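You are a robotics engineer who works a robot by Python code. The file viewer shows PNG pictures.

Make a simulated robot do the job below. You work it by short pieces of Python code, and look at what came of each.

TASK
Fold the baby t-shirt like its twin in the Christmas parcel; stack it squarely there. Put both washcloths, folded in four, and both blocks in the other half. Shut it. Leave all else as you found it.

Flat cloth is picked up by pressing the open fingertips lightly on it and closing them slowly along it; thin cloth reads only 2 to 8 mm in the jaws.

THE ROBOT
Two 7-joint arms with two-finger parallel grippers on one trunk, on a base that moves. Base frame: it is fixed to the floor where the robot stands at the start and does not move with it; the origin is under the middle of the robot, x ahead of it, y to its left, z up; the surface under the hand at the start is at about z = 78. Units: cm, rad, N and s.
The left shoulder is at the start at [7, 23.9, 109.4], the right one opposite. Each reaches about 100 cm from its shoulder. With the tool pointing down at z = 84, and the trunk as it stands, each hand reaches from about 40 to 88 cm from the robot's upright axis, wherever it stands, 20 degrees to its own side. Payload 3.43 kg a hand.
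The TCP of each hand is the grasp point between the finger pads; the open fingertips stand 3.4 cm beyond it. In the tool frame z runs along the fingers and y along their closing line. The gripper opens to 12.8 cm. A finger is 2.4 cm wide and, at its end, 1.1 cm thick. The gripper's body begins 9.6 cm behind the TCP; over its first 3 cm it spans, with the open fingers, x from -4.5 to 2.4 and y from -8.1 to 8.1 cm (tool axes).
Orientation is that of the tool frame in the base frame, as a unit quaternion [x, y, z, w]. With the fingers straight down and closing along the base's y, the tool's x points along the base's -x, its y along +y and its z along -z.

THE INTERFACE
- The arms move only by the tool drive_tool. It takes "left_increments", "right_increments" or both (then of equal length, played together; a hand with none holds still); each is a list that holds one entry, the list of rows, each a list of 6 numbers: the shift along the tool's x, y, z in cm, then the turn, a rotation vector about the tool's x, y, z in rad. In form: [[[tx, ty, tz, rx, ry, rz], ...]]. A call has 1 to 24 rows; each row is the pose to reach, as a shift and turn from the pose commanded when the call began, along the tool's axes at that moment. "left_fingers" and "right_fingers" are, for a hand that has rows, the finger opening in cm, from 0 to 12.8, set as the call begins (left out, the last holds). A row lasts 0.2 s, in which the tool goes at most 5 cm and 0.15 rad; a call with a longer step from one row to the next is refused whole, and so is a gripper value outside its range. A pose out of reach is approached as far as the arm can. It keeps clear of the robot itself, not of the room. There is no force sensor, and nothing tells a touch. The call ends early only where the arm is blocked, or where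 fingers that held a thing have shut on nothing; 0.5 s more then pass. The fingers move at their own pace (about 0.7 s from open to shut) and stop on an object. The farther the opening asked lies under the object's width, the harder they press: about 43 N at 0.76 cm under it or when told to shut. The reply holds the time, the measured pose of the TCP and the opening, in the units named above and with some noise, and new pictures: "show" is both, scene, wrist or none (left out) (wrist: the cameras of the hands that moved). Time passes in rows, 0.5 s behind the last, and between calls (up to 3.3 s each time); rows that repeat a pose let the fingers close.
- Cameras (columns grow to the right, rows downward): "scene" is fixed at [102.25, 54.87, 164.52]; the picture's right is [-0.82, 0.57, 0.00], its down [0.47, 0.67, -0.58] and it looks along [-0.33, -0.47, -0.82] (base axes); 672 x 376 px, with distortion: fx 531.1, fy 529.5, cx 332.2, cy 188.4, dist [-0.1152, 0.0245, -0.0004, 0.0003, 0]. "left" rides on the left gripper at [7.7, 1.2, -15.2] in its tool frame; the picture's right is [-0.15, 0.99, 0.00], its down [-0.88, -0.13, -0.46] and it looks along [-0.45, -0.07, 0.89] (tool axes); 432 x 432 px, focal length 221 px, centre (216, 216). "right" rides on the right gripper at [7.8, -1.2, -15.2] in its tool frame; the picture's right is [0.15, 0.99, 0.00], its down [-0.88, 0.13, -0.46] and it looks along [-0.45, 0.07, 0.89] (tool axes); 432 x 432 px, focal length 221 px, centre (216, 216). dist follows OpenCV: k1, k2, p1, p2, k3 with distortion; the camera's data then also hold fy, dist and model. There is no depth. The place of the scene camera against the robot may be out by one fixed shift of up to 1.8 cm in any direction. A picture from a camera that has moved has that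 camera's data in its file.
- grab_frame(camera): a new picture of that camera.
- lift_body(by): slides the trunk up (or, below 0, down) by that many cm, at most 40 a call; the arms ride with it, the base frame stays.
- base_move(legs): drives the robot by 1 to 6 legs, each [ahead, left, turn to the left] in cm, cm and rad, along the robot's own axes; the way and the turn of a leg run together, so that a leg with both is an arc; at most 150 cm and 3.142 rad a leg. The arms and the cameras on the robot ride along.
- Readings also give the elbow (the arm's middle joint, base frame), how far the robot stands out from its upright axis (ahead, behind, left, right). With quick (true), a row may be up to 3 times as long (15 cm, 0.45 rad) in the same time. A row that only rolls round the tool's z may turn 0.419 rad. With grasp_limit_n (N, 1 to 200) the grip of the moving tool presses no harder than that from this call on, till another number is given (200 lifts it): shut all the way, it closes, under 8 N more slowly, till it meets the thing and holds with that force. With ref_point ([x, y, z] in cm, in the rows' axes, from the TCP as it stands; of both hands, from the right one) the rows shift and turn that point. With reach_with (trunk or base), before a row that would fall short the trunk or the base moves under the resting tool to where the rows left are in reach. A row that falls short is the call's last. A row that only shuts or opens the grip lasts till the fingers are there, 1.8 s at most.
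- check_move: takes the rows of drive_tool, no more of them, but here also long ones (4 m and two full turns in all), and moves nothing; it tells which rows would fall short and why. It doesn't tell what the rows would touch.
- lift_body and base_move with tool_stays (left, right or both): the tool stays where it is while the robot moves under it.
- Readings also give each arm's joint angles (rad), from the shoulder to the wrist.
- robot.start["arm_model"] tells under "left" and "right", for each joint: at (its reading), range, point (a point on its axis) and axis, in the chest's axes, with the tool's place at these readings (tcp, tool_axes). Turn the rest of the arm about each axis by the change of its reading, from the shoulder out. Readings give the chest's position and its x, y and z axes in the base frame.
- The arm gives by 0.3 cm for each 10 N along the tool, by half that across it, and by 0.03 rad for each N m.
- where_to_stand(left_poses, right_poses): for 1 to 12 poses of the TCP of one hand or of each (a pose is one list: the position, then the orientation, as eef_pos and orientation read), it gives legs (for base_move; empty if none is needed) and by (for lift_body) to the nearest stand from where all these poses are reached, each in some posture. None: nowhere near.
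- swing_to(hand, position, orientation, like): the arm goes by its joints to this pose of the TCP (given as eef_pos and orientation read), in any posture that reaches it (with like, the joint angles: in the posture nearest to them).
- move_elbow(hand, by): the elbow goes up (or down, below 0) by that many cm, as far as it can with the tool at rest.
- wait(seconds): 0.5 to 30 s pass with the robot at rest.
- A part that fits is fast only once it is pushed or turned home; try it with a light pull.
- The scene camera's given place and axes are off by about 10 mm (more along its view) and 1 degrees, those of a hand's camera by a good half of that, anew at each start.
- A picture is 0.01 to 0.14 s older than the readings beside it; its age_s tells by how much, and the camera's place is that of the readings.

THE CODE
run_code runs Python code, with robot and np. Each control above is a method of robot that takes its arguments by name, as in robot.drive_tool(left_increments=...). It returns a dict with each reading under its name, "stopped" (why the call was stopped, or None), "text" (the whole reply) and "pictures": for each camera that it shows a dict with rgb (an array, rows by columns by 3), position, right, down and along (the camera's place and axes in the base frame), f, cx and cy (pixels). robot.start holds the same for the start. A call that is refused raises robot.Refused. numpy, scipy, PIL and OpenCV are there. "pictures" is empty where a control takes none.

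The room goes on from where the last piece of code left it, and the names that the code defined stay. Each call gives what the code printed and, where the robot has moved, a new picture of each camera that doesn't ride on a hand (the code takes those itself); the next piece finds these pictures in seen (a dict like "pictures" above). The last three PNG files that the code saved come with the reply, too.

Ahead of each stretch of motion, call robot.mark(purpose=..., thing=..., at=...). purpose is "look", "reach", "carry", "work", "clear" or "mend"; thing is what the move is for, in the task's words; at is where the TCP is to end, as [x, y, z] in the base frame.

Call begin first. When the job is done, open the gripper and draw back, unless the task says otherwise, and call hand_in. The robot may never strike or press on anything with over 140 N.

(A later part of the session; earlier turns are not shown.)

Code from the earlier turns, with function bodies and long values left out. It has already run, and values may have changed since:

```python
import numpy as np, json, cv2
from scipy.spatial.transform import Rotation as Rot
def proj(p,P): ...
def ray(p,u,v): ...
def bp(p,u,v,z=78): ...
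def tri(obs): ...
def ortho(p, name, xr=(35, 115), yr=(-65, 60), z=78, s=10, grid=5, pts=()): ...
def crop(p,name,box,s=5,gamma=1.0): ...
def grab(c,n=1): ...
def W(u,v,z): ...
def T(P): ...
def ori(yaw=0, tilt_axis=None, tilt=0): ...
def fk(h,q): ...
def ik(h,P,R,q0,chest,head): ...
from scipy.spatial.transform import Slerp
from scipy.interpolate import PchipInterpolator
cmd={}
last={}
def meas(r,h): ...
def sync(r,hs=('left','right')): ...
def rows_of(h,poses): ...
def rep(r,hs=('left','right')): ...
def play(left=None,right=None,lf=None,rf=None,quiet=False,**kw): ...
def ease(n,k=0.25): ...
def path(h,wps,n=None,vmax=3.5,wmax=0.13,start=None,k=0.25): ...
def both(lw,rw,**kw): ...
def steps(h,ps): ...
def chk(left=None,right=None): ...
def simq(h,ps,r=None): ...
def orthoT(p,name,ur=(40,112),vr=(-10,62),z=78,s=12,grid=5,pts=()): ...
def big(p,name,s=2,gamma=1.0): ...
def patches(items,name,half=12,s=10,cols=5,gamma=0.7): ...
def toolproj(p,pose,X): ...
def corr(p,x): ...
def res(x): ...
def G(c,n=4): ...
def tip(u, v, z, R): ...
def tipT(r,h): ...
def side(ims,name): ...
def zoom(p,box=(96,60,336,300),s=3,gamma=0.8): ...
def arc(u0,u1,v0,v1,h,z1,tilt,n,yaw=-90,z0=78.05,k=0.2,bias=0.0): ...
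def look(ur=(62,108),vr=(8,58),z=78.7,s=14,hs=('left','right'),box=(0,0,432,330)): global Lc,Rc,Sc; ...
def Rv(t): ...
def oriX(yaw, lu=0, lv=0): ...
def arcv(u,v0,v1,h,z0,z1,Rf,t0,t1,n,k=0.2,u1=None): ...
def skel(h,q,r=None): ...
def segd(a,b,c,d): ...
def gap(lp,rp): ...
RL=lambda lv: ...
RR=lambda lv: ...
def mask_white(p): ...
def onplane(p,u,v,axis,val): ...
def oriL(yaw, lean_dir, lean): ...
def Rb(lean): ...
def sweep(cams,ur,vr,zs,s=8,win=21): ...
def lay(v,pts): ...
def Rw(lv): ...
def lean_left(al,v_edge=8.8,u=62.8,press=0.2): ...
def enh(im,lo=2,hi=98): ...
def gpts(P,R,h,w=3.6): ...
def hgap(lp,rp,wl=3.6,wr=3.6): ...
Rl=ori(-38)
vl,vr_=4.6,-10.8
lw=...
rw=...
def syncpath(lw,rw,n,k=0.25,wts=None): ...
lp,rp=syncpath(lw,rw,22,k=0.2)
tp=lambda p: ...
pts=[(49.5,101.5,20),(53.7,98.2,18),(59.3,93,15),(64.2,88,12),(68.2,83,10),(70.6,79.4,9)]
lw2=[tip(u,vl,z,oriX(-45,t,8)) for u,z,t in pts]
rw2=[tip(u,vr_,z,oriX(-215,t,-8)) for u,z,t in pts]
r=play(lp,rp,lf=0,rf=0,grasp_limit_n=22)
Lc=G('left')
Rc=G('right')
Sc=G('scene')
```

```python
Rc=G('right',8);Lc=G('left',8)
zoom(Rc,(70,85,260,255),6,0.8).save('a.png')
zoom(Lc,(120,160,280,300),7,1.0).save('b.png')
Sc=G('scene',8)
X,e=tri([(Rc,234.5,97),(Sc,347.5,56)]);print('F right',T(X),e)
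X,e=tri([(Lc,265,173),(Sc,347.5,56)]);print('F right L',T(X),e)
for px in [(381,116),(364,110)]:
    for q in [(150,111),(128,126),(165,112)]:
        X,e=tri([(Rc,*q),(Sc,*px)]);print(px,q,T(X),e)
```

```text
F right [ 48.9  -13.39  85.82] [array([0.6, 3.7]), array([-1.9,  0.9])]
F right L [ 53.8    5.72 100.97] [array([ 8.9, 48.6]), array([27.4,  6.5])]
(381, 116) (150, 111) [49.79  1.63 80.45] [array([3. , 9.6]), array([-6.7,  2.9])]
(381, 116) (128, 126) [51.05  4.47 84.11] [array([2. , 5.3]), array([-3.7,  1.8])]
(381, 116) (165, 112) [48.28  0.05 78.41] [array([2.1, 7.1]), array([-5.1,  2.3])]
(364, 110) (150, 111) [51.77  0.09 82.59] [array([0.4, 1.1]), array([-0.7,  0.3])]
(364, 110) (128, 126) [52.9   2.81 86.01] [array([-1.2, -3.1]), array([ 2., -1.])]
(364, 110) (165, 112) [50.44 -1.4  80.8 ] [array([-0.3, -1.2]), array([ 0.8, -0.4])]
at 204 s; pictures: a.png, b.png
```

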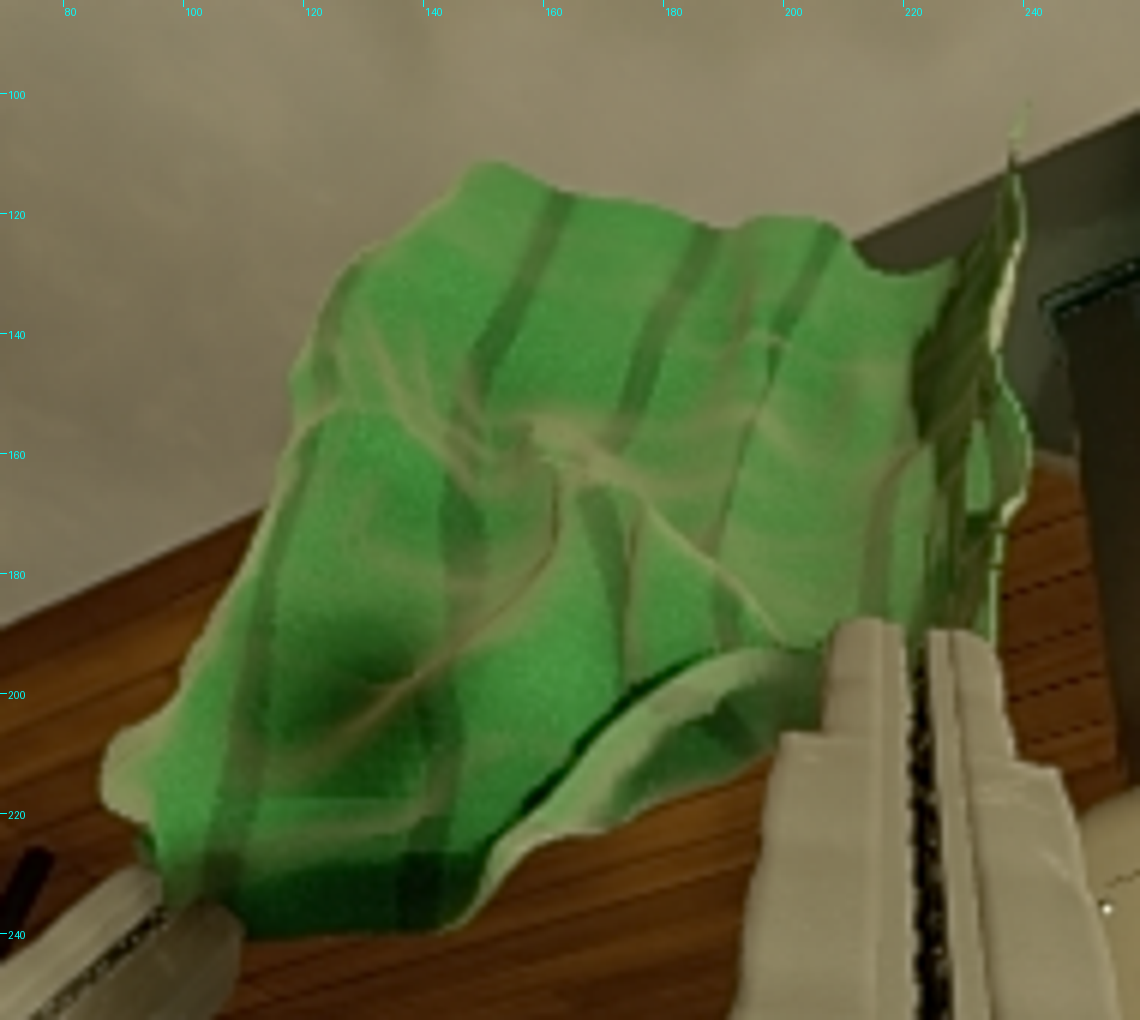

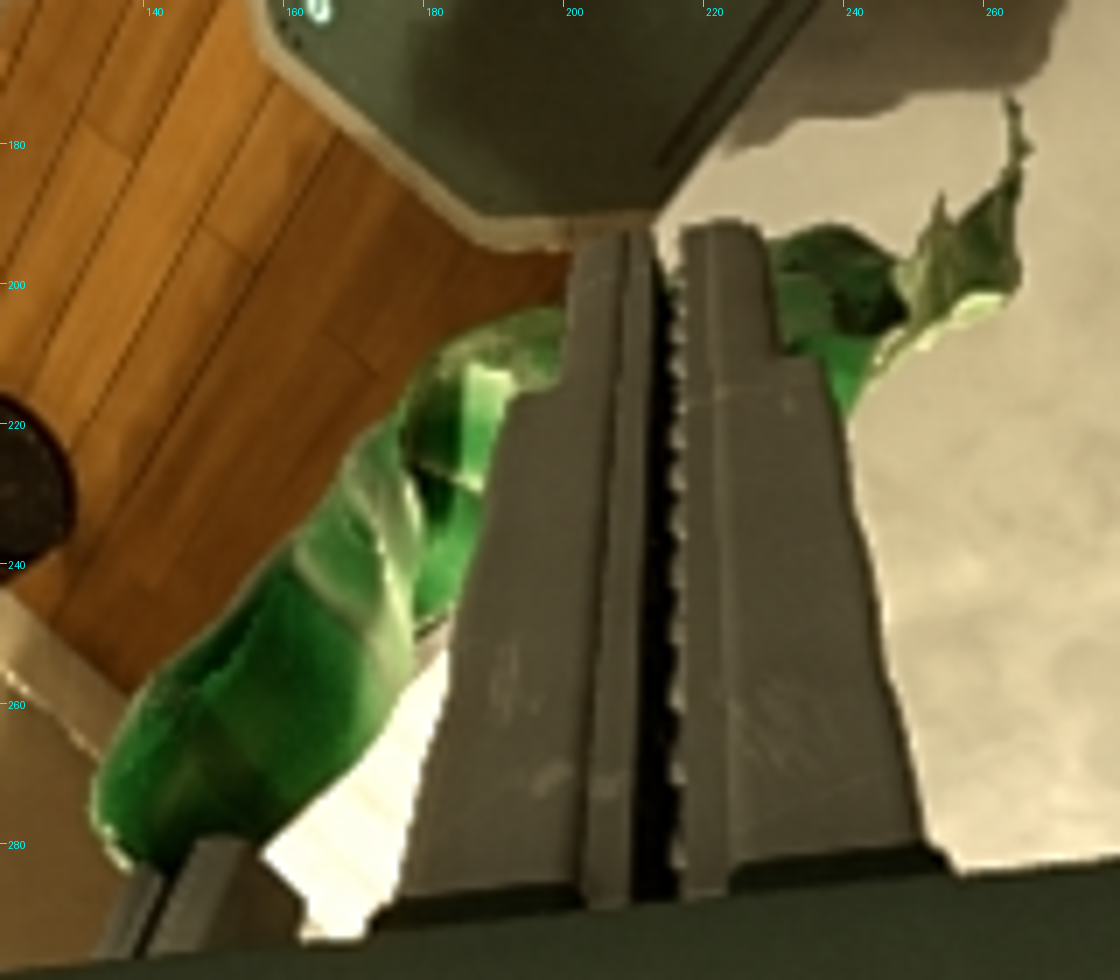

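```python
vl,vr_=4.9,-11.1
pts=[(48.8,101.6,20),(53.7,98.0,18),(59.5,93,15),(64.4,88,12),(68.4,83,10),(70.8,79.5,9)]
lw2=[tip(u,vl,z,oriX(-45,t,8)) for u,z,t in pts]; rw2=[tip(u,vr_,z,oriX(-215,t,-8)) for u,z,t in pts]
lp,rp=syncpath(lw2,rw2,20,k=0.2)
print(steps('left',lp),steps('right',rp))
low=min(T(gpts(*lp[-1],'left').T).T[:,2][T(gpts(*lp[-1],'left').T).T[:,0]>75].min() if False else 99,99)
for h,p in (('left',lp[-1]),('right',rp[-1])):
    g=np.array([T(x) for x in gpts(*p,h)]); print(h,g[g[:,0]>75][:,2].min())
robot.mark(purpose='mend',thing='green washcloth',at=[float(x) for x in lp[-1][0]])
r=play(lp,rp)
look((42,78),(-22,16),78.2,20,('left','right'))
```

```text
(20, np.float64(2.234009632805736), 0.015900073390072683) (20, np.float64(2.240590040733524), 0.018482313434994777)
left 85.13711185160776
right 87.51136530249188
left T [71.32  5.35 82.9 ] err [-0.01 -0.02  0.07] rot [-0.001, 0.003, -0.003] grip 0.18 q [ 1.62  0.8  -1.72  1.83  1.78 -1.42  0.19]
right T [ 71.36 -11.53  82.83] err [0.03 0.04 0.  ] rot [0.001, 0.007, 0.001] grip 0.2 q [ 1.99  0.04 -2.27  1.59 -0.81  0.88  1.67]
t 208.8 stopped None chest z 109.18
at 209 s; pictures: scene, a.png, b.png, c.png
```

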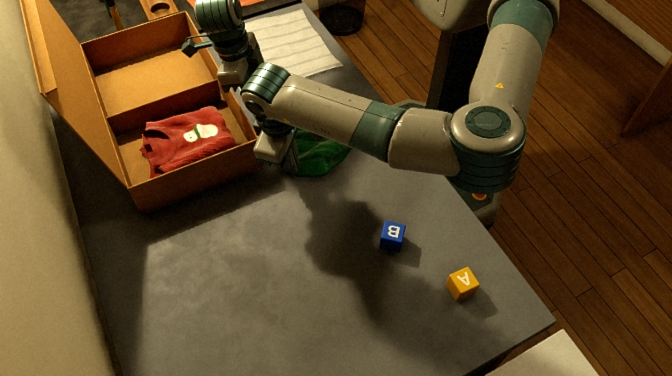

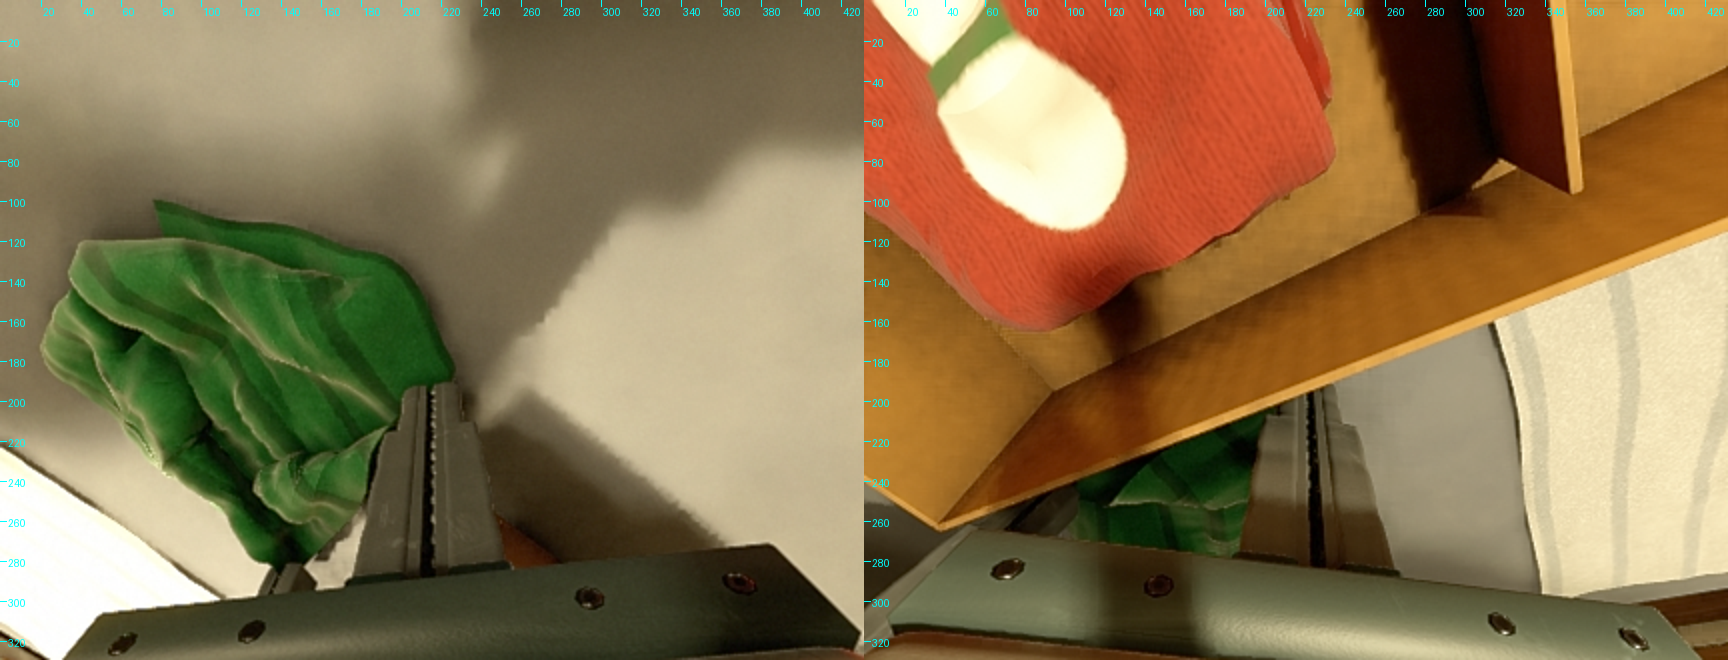

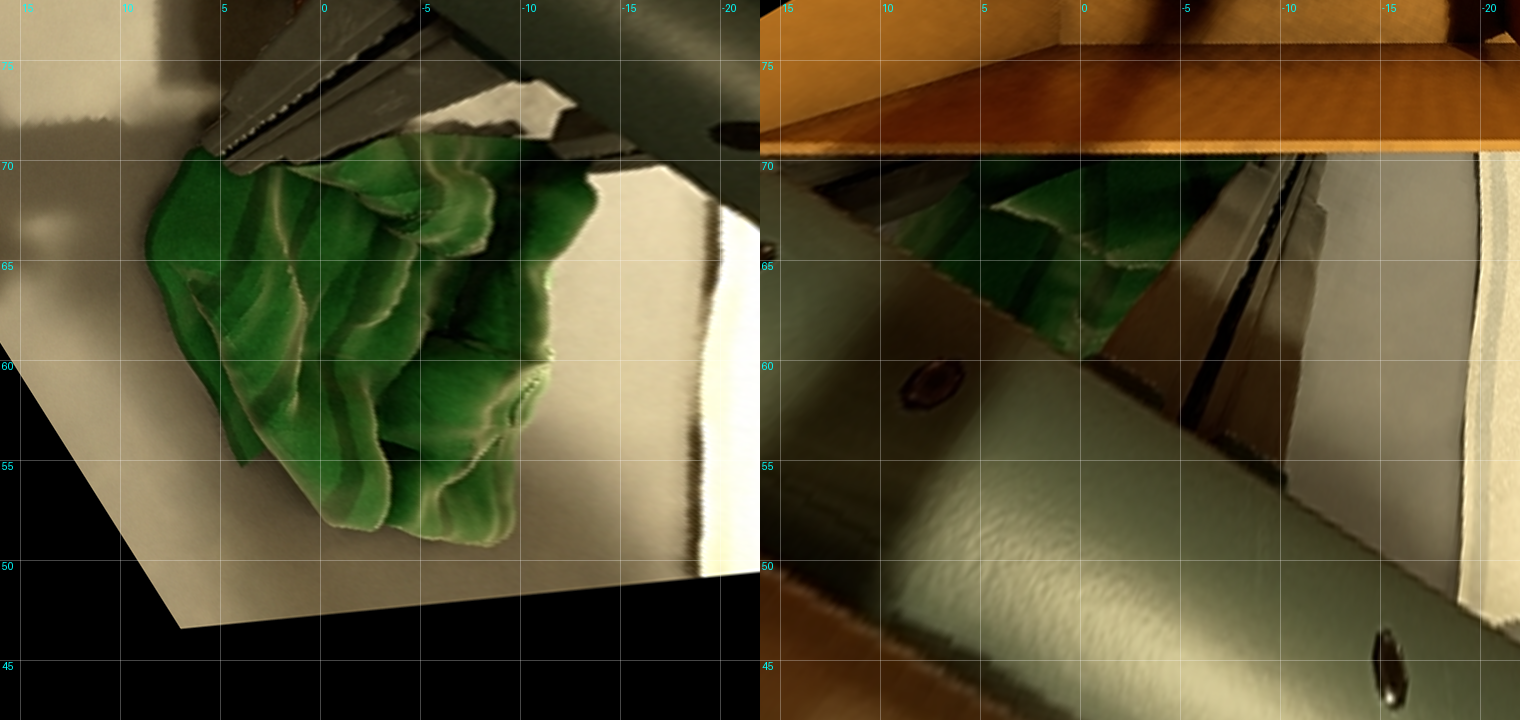

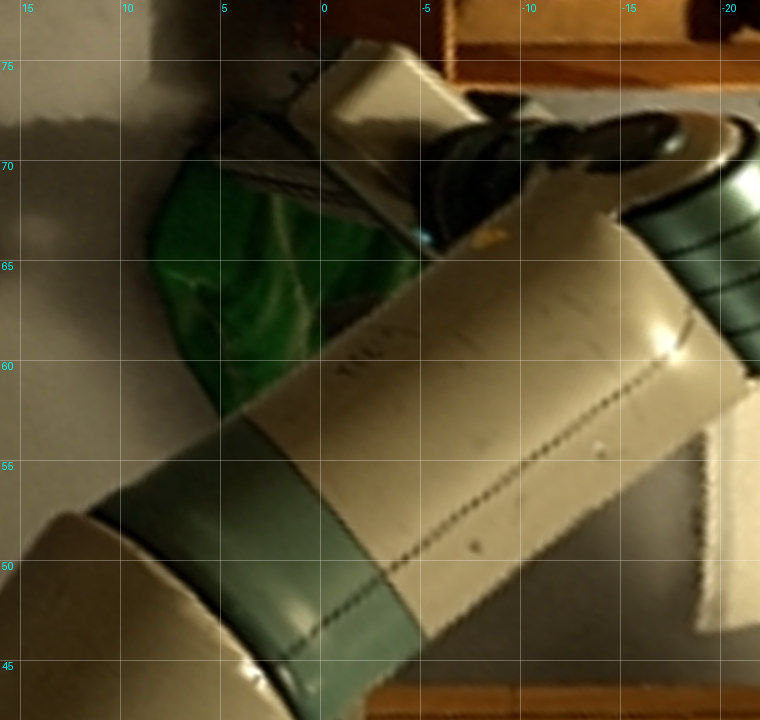

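```python
A=G('left',2);B=G('left',2)
print(np.abs(A['rgb'].astype(float)-B['rgb']).mean(), np.abs(Lc['rgb'].astype(float)-B['rgb'])[100:290,10:230].mean())
Lc=G('left',8)
zoom(Lc,(5,85,245,305),5,0.6).save('a.png')
Rc=G('right',8)
zoom(Rc,(90,185,260,290),7,0.5).save('b.png')
```

```text
1.8440179183813443 2.03877990430622
at 209 s; pictures: a.png, b.png
```

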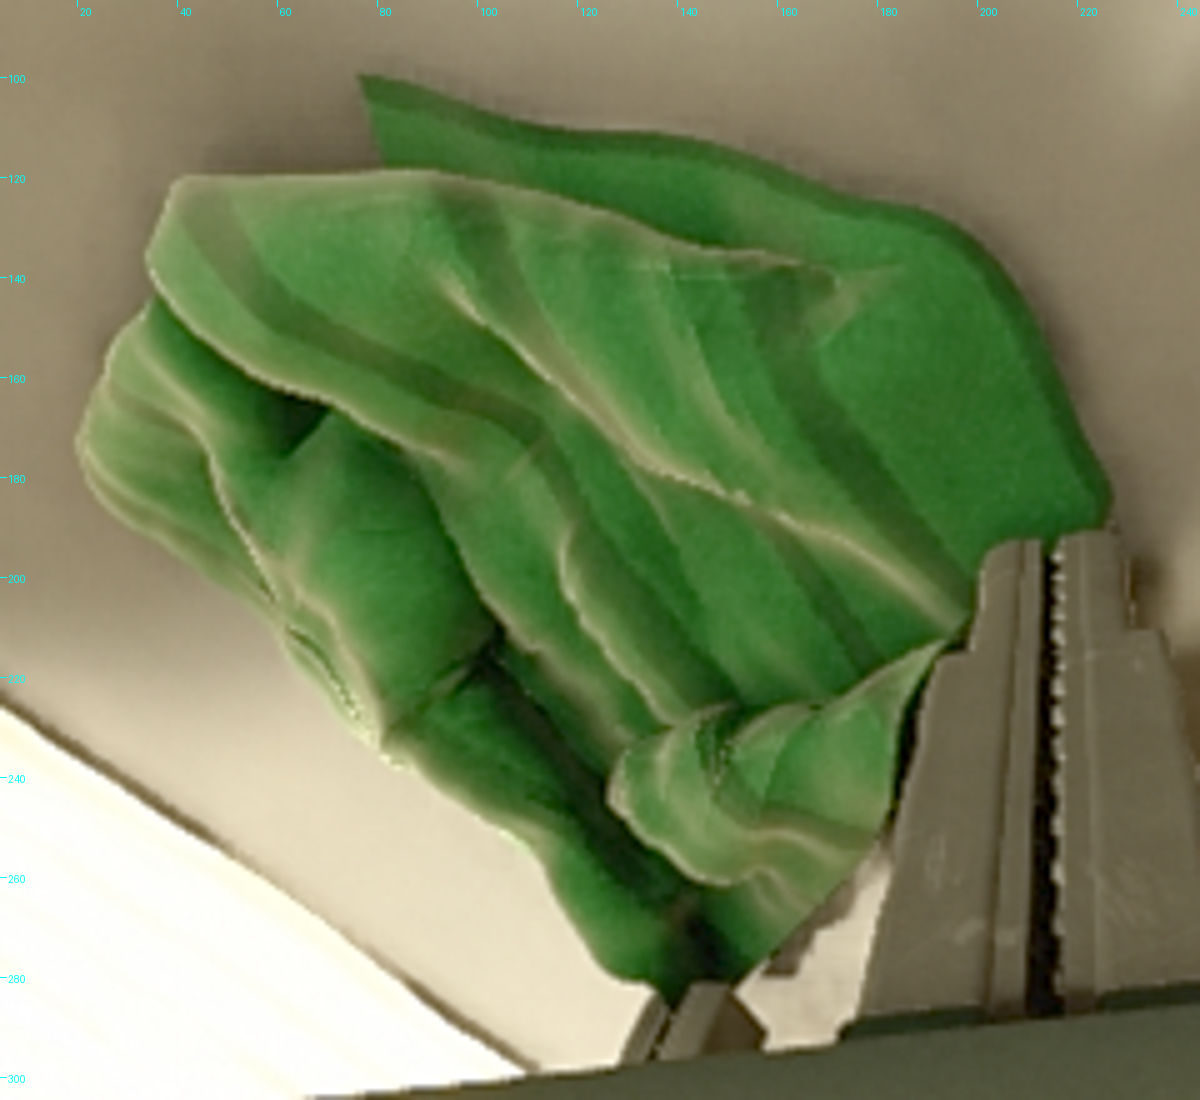

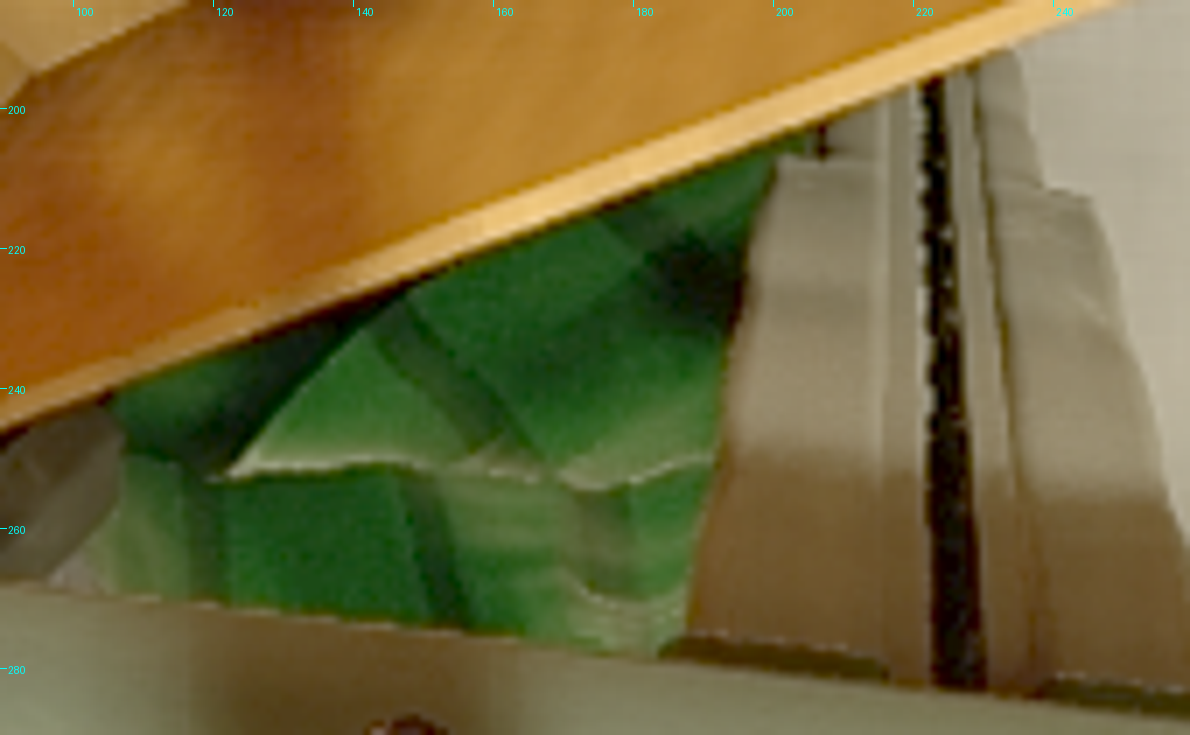

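```python
am=robot.start['arm_model']['left']
print([j['range'] for j in am['joints']] if 'joints' in am else am)
for a,b in [((192,213),(122,252)),((148,232),(160,250)),((170,227),(140,250)),((128,243),(180,252))]:
    X,e=tri([(Lc,*a),(Rc,*b)]); print(T(X),e)
```

```text
{'at': [1.85441, 1.23098, -1.65998, 1.83696, 1.70641, -1.71601, 0.61174], 'range': [[-1.15192, 2.96706], [-0.40143, 2.56563], [-2.56563, 2.56563], [0.03491, 2.51327], [-2.86234, 2.86234], [-2.00713, 2.00713], [-3.00197, 3.00197]], 'point': [[6.54, 16.15, 0.09], [6.54, 23.77, 0.1], [10.65, 35.88, 1.34], [23.26, 63.07, 4.81], [33.77, 59.63, 6.87], [52.29, 46.61, 10.29], [52.33, 46.63, 4.79]], 'axis': [[0.0, -1.0, -0.0016], [-0.2839, -0.0015, 0.9588], [-0.3196, -0.9427, -0.0961], [0.2023, 0.0313, -0.9788], [-0.8091, 0.5685, -0.149], [-0.5741, -0.8188, -0.0067], [-0.0075, -0.0029, 1.0]], 'slides': [False, False, False, False, False, False, False], 'tcp': [52.47, 46.68, -13.31], 'tool_axes': [[-1.0, -0.0002, -0.0075], [-0.0002, 1.0, 0.0029], [0.0075, 0.0029, -1.0]]}
[69.27  2.51 79.92] [array([-2.6, -0.5]), array([-1.8, -1.4])]
[67.36 -2.18 80.19] [array([3.3, 0.3]), array([2. , 2.2])]
[68.64 -0.08 80.23] [array([0.4, 0. ]), array([0.2, 0.2])]
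[66.44 -4.5  80.71] [array([5. , 0.1]), array([2.7, 3.6])]
at 209 s; pictures: none, as the robot has not moved
```

```python
vl,vr_=7.2,-11.0
lw=[tip(68.5,5.6,84,oriX(-43,9,9)),tip(62,6.8,94,oriX(-38,11,11)),tip(55,vl,101.5,oriX(-33,14,12)),tip(50.5,vl,104.5,oriX(-30,15,12))]
rw=[tip(68.5,-11.1,84,oriX(-208,9,-10)),tip(62,-11,94,oriX(-192,11,-13)),tip(55,vr_,101.5,oriX(-175,14,-14)),tip(50.5,vr_,104.5,oriX(-165,15,-14))]
lp,rp=syncpath(lw,rw,18,k=0.2)
chk(lp,rp); print(np.round(gap(lp,rp),1).min(0)); print(hgap(lp,rp,.2,.2))
# the draw over the edge, reckoned with the base 13 cm farther back
fake=dict(last['r']); hd=fake['robot x, y, heading'][2]
fake['chest position']=list(np.array(fake['chest position'])-13*np.array([np.cos(hd),np.sin(hd),0]))
fake['left_joint angles']=simq('left',lp)[-1][:7]; fake['right_joint angles']=simq('right',rp)[-1][:7]
pts=[(37.5,104.5,15),(37.5,95,15),(38,86,15),(41.5,81.5,15),(48,80.6,14),(60,80.4,11),(70.3,79.5,6)]
lw2=[tip(u,vl,z,oriX(-30,t,12)) for u,z,t in pts]; rw2=[tip(u,vr_,z,oriX(-165,t,-14)) for u,z,t in pts]
print(np.round(simq('left',lw2,fake),2));print(np.round(simq('right',rw2,fake),2)); print(hgap(lw2,rw2,3,3))
def boxclear(p,h,w=3):
    g=np.array([T(x) for x in gpts(*p,h,w)])
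    lo=np.array([75.7,-44.8,78]);hi=np.array([101.4,1.0,87])
    return np.round(np.linalg.norm(np.maximum(np.maximum(lo-g,g-hi),0),axis=1).min(),1)
print(boxclear(lw2[-1],'left'),boxclear(rw2[-1],'right'))
```

```text
left (18, np.float64(2.2812593003602855), 0.02230508128001904)
right (18, np.float64(2.278199881854928), 0.07020050743319414)
every row is in reach
[23.6 23.3 23.3 19.7]
[3.6 3.6 3.6 3.6 3.8 4.1 4.5 5.  5.6 6.1 6.5 6.8 7.  7.  6.8 6.6 6.6 6.5]
[[ 2.07  1.05 -1.54  2.2   2.38 -1.68  0.71  0.  ]
 [ 1.92  1.09 -1.62  2.32  2.18 -1.54  0.69  0.  ]
 [ 1.75  1.1  -1.72  2.36  1.96 -1.42  0.66  0.  ]
 [ 1.67  1.06 -1.77  2.25  1.87 -1.37  0.58  0.  ]
 [ 1.65  0.98 -1.76  2.06  1.87 -1.38  0.47  0.  ]
 [ 1.63  0.82 -1.74  1.69  1.88 -1.41  0.27  0.  ]
 [ 1.6   0.67 -1.73  1.35  1.86 -1.4   0.09  0.  ]]
[[ 2.26  0.29 -1.76  2.01 -0.66  1.11  1.2   0.  ]
 [ 2.16  0.25 -1.89  2.12 -0.83  0.92  1.25  0.  ]
 [ 2.06  0.19 -2.04  2.15 -1.02  0.76  1.3   0.  ]
 [ 1.97  0.18 -2.1   2.06 -1.07  0.76  1.22  0.  ]
 [ 1.9   0.2  -2.08  1.88 -1.02  0.86  1.06  0.  ]
 [ 1.82  0.18 -2.05  1.51 -0.97  1.03  0.8   0.  ]
 [ 1.74  0.1  -2.03  1.16 -0.97  1.12  0.6   0.  ]]
[6.5 6.5 6.5 6.5 6.6 6.6 6.7]
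6.6 2.6
at 209 s; pictures: scene
```

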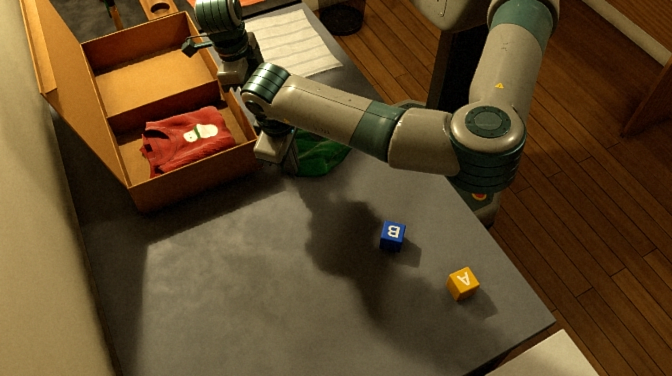

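```python
robot.mark(purpose='mend',thing='green washcloth',at=[float(x) for x in lp[-1][0]])
r=play(lp,rp)
Lc=G('left');Rc=G('right');Sc=G('scene')
side([zoom(c,(0,0,432,400),2) for c in (Lc,Rc)],'a.png')
zoom(Sc,(270,0,470,160),6,0.7).save('c.png')
```

```text
left T [ 51.3    7.76 107.84] err [-0.08 -0.12  0.13] rot [-0.005, 0.0, 0.002] grip 0.18 q [ 2.09  1.04 -1.54  2.21  2.4  -1.67  0.73]
right T [ 51.38 -11.64 107.73] err [0.   0.15 0.04] rot [0.003, -0.003, -0.006] grip 0.2 q [ 2.27  0.3  -1.75  2.02 -0.66  1.1   1.2 ]
t 212.8 stopped None chest z 109.27
at 214 s; pictures: scene, a.png, c.png
```

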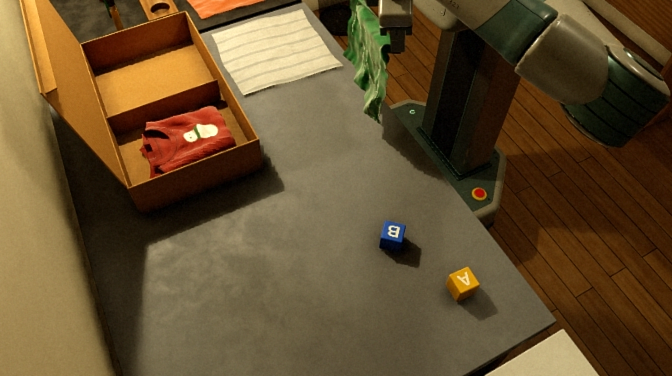

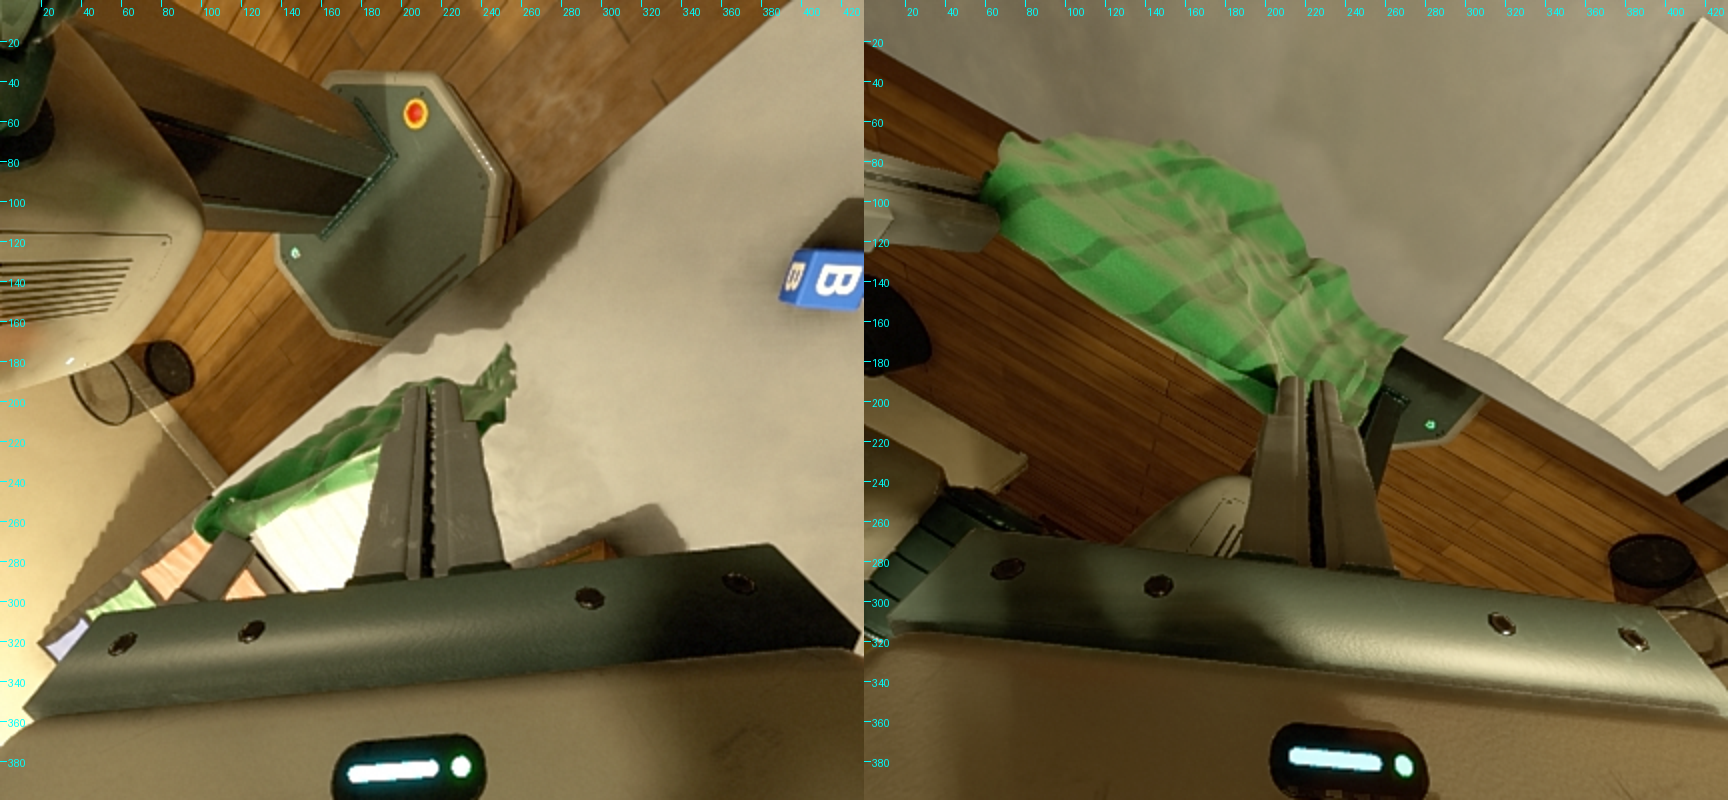

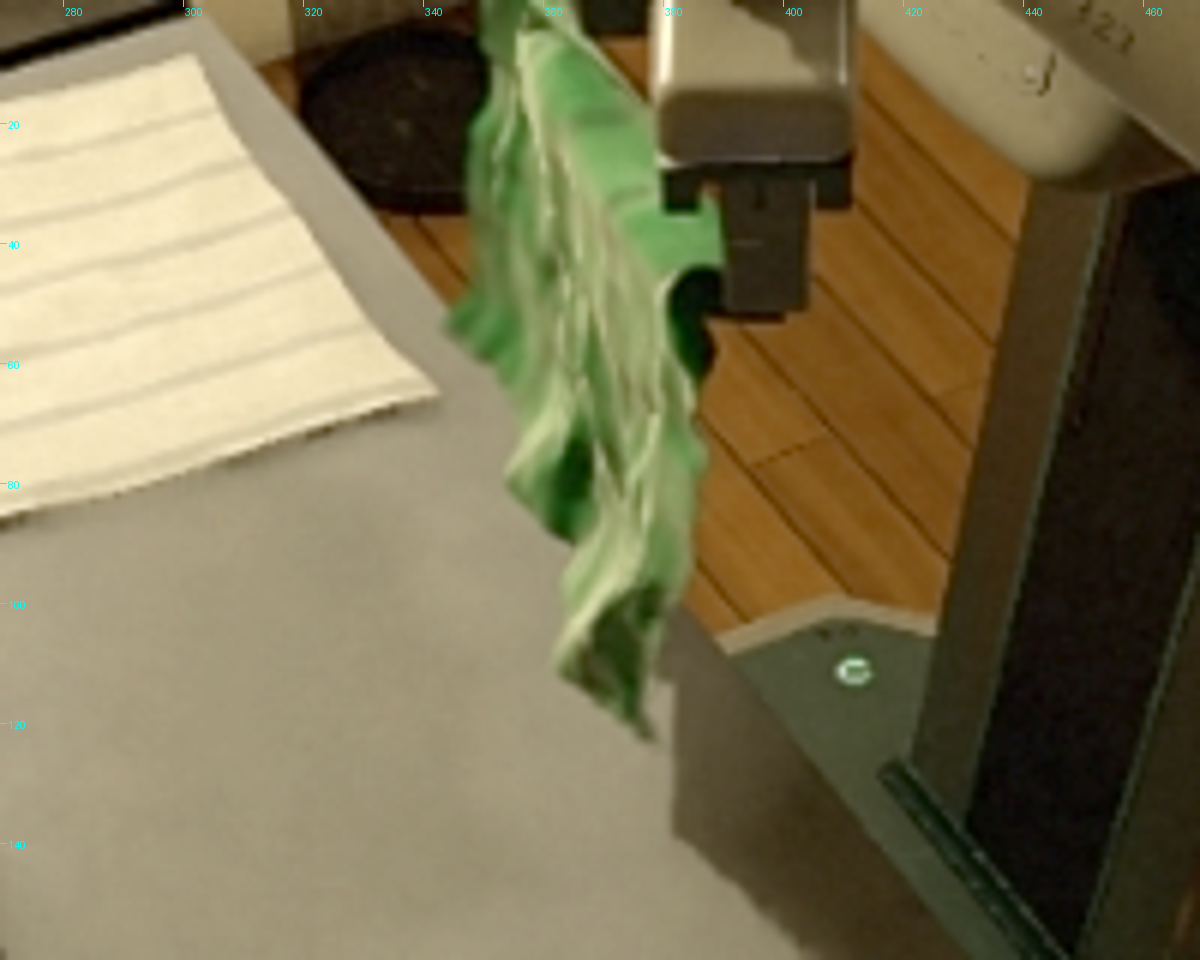

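```python
print(last['r']['time_s'], tipT(last['r'],'left'), tipT(last['r'],'right'))
Rc=G('right',4);Lc=G('left',4);Sc=G('scene',4)
zoom(Rc,(45,50,285,230),5,0.8).save('a.png')
zoom(Sc,(300,0,440,150),6,0.7).save('c.png')
```

```text
212.8 [ 50.42   7.06 104.63] [ 50.52 -10.83 104.54]
at 214 s; pictures: a.png, c.png
```

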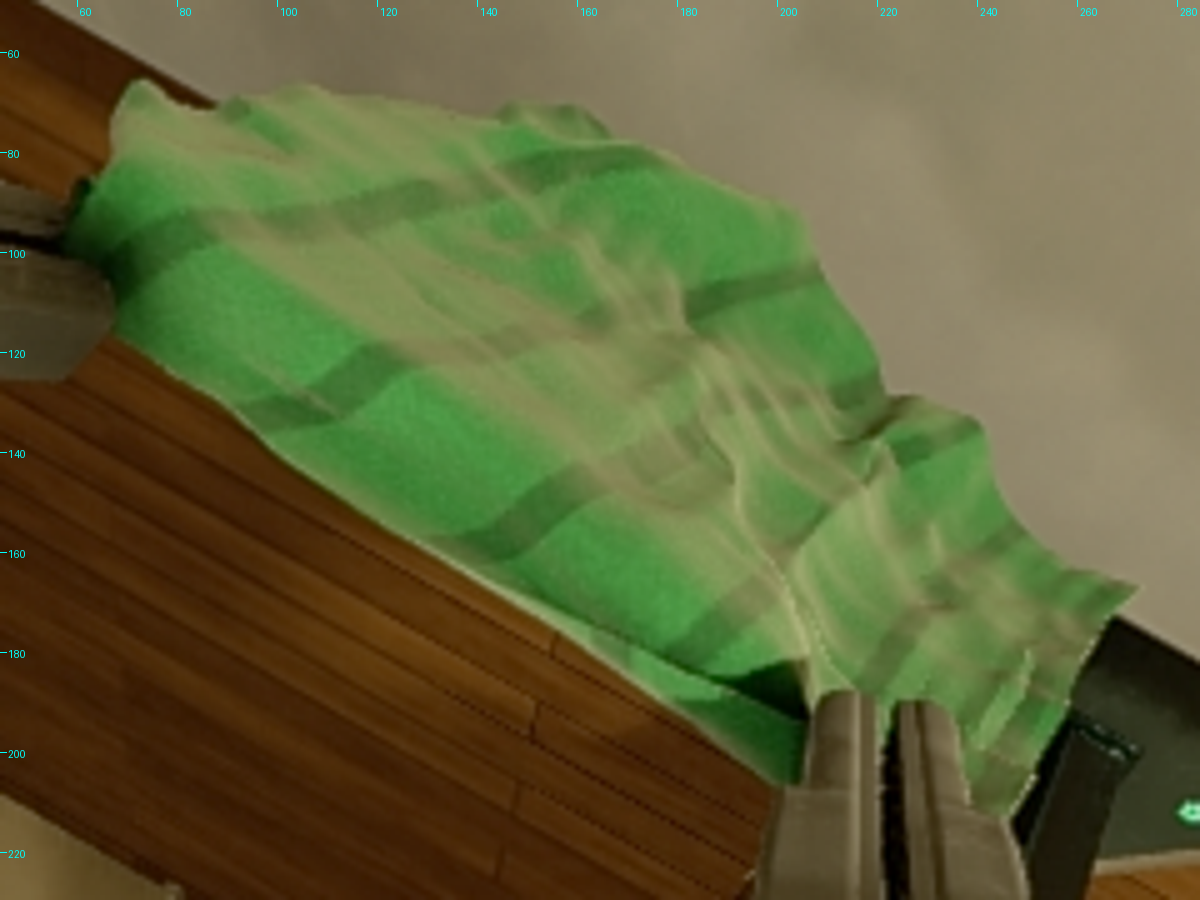

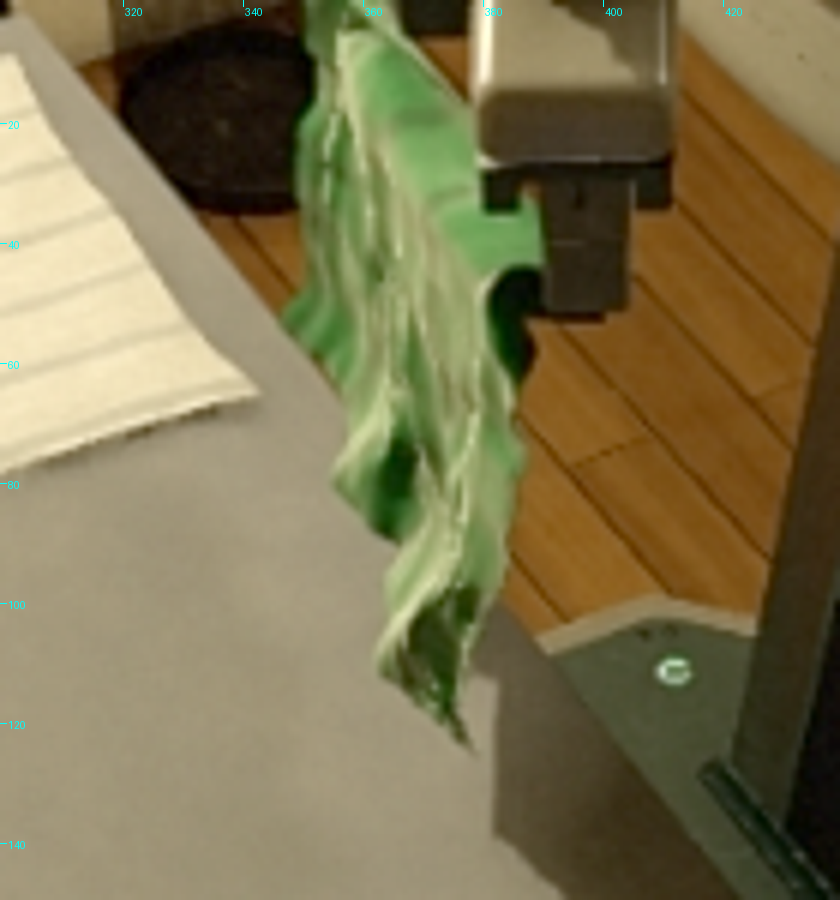

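```python
robot.mark(purpose='mend',thing='green washcloth',at=[float(x) for x in W(38.4,7.8,107.8)])
r=robot.base_move(legs=[[-13,0,0]]); last['r']=r; sync(r)
print(r['stopped'], r['robot x, y, heading'], T(np.r_[r['robot x, y, heading'][:2],0]), tipT(r,'left'), tipT(r,'right'))
Lc=G('left');Rc=G('right');Sc=G('scene')
side([zoom(c,(0,0,432,400),2) for c in (Lc,Rc)],'a.png')
zoom(Sc,(300,0,500,160),6,0.7).save('c.png')
```

```text
None [0.29, -17.64, -0.12] [  2.44 -17.47   0.  ] [ 37.57   6.91 104.61] [ 37.62 -10.98 104.53]
at 217 s; pictures: scene, a.png, c.png
```

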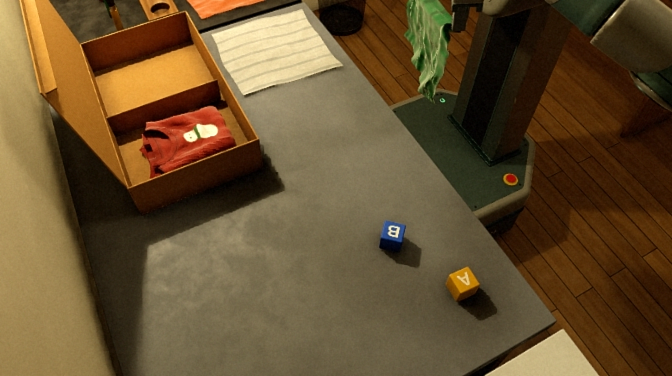

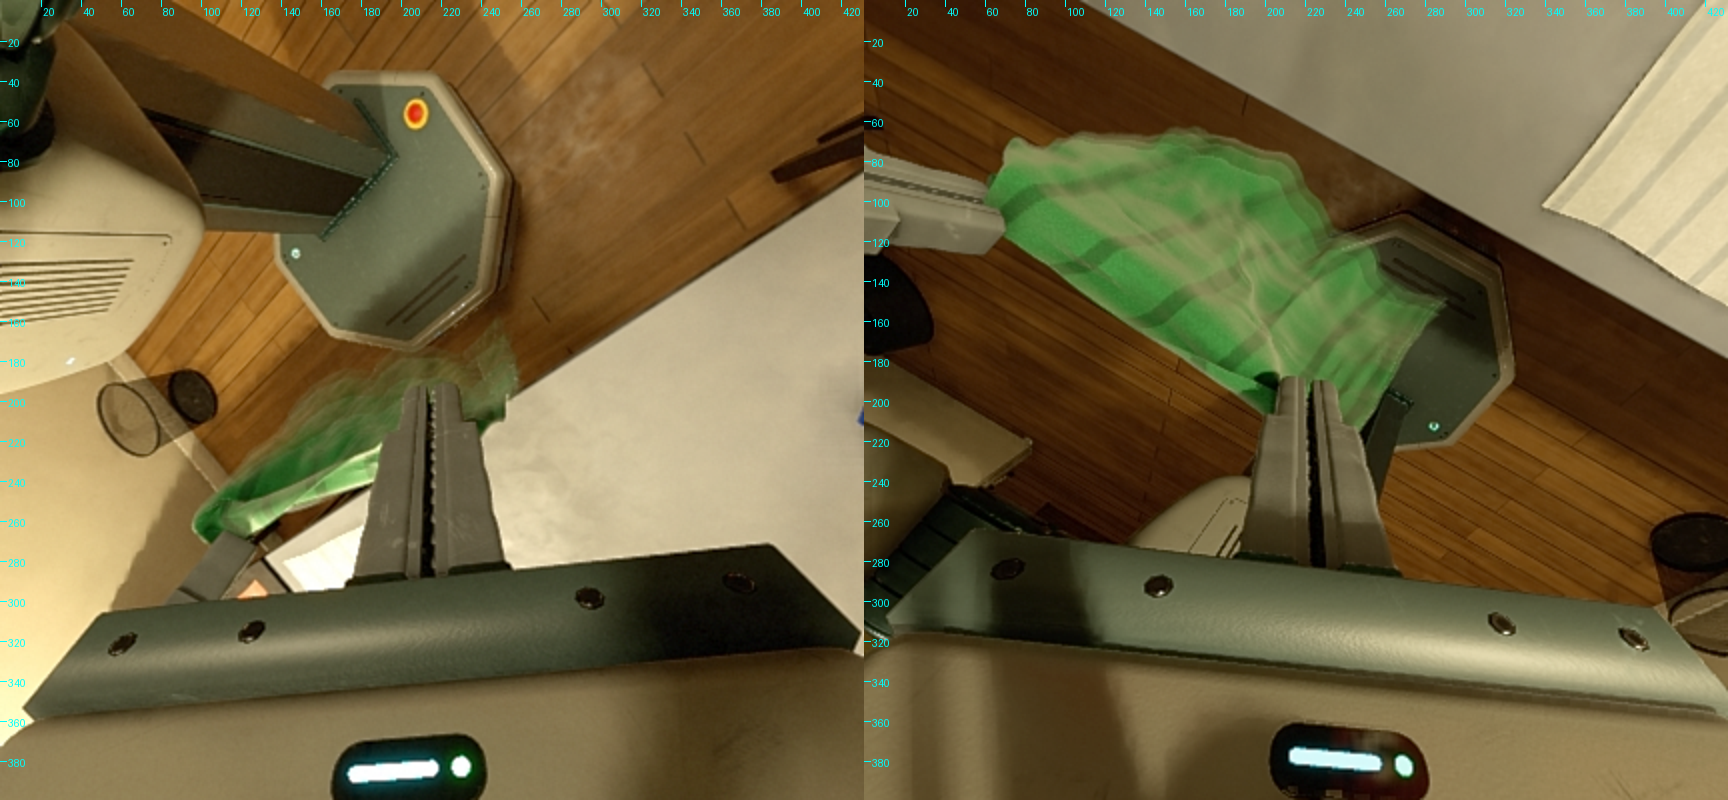

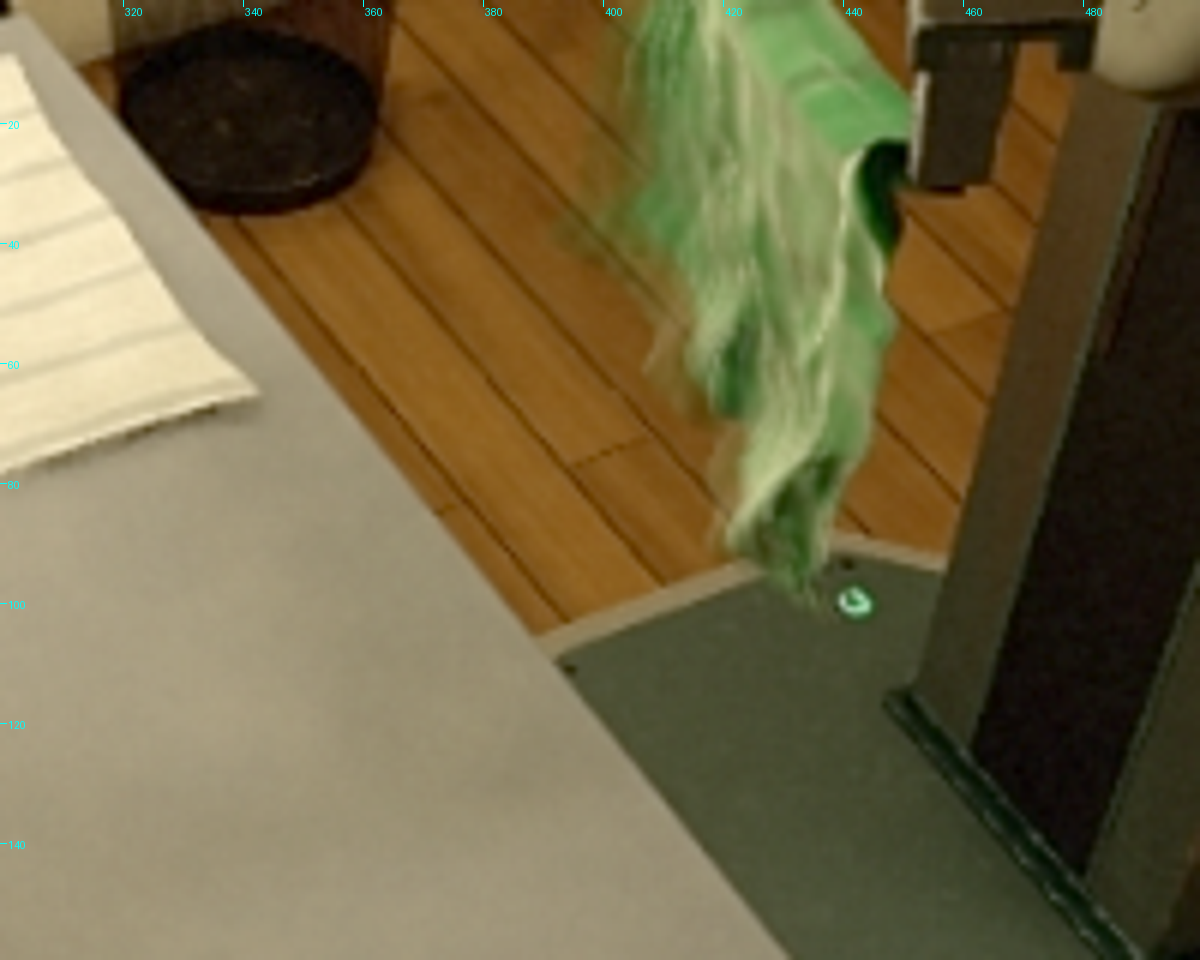

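```python
vl,vr_=6.6,-10.4
pts=[(37.5,96,15),(38,86.5,15),(41.5,81.9,15),(45.5,81.0,14)]
lw2=[tip(u,vl,z,oriX(-30,t,12)) for u,z,t in pts]; rw2=[tip(u,vr_,z,oriX(-165,t,-14)) for u,z,t in pts]
pts=[(52,80.7,13),(61,80.4,10),(70.0,79.6,6)]
lw2+=[tip(u,vl,z,oriX(-30,t,12)) for u,z,t in pts]; rw2+=[tip(u,vr_,z,oriX(-165,t,-14)) for u,z,t in pts]
lp,rp=syncpath(lw2,rw2,24,k=0.15,wts=[8.6/3.4,9.5/3.8,5.8/2.9,4.1/2.3,6.5/2.2,9/2.2,9/2.2])
chk(lp,rp); print(np.round(gap(lp,rp),1).min(0), hgap(lp[::4],rp[::4],.2,.2), boxclear(rp[-1],'right'))
robot.mark(purpose='mend',thing='green washcloth',at=[float(x) for x in lp[-1][0]])
r=play(lp,rp)
look((42,78),(-22,16),78.2,20,('left','right'))
```

```text
left (24, np.float64(3.9950689291565356), 0.0166876462411458)
right (24, np.float64(3.9975406665398423), 0.0166876462411458)
every row is in reach
[28.7 28.  28.1 22.6] [6.4 5.3 5.4 5.4 5.5 5.5] 2.9
left T [70.31  7.26 82.96] err [-0.05 -0.04  0.05] rot [-0.001, -0.0, 0.001] grip 0.18 q [ 1.62  0.69 -1.74  1.4   1.86 -1.39  0.14]
right T [ 70.35 -11.18  82.91] err [-0.01  0.04  0.03] rot [-0.001, 0.002, 0.003] grip 0.2 q [ 1.76  0.09 -2.03  1.18 -0.96  1.11  0.61]
t 223.7 stopped None chest z 109.18
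at 224 s; pictures: scene, a.png, b.png, c.png
```

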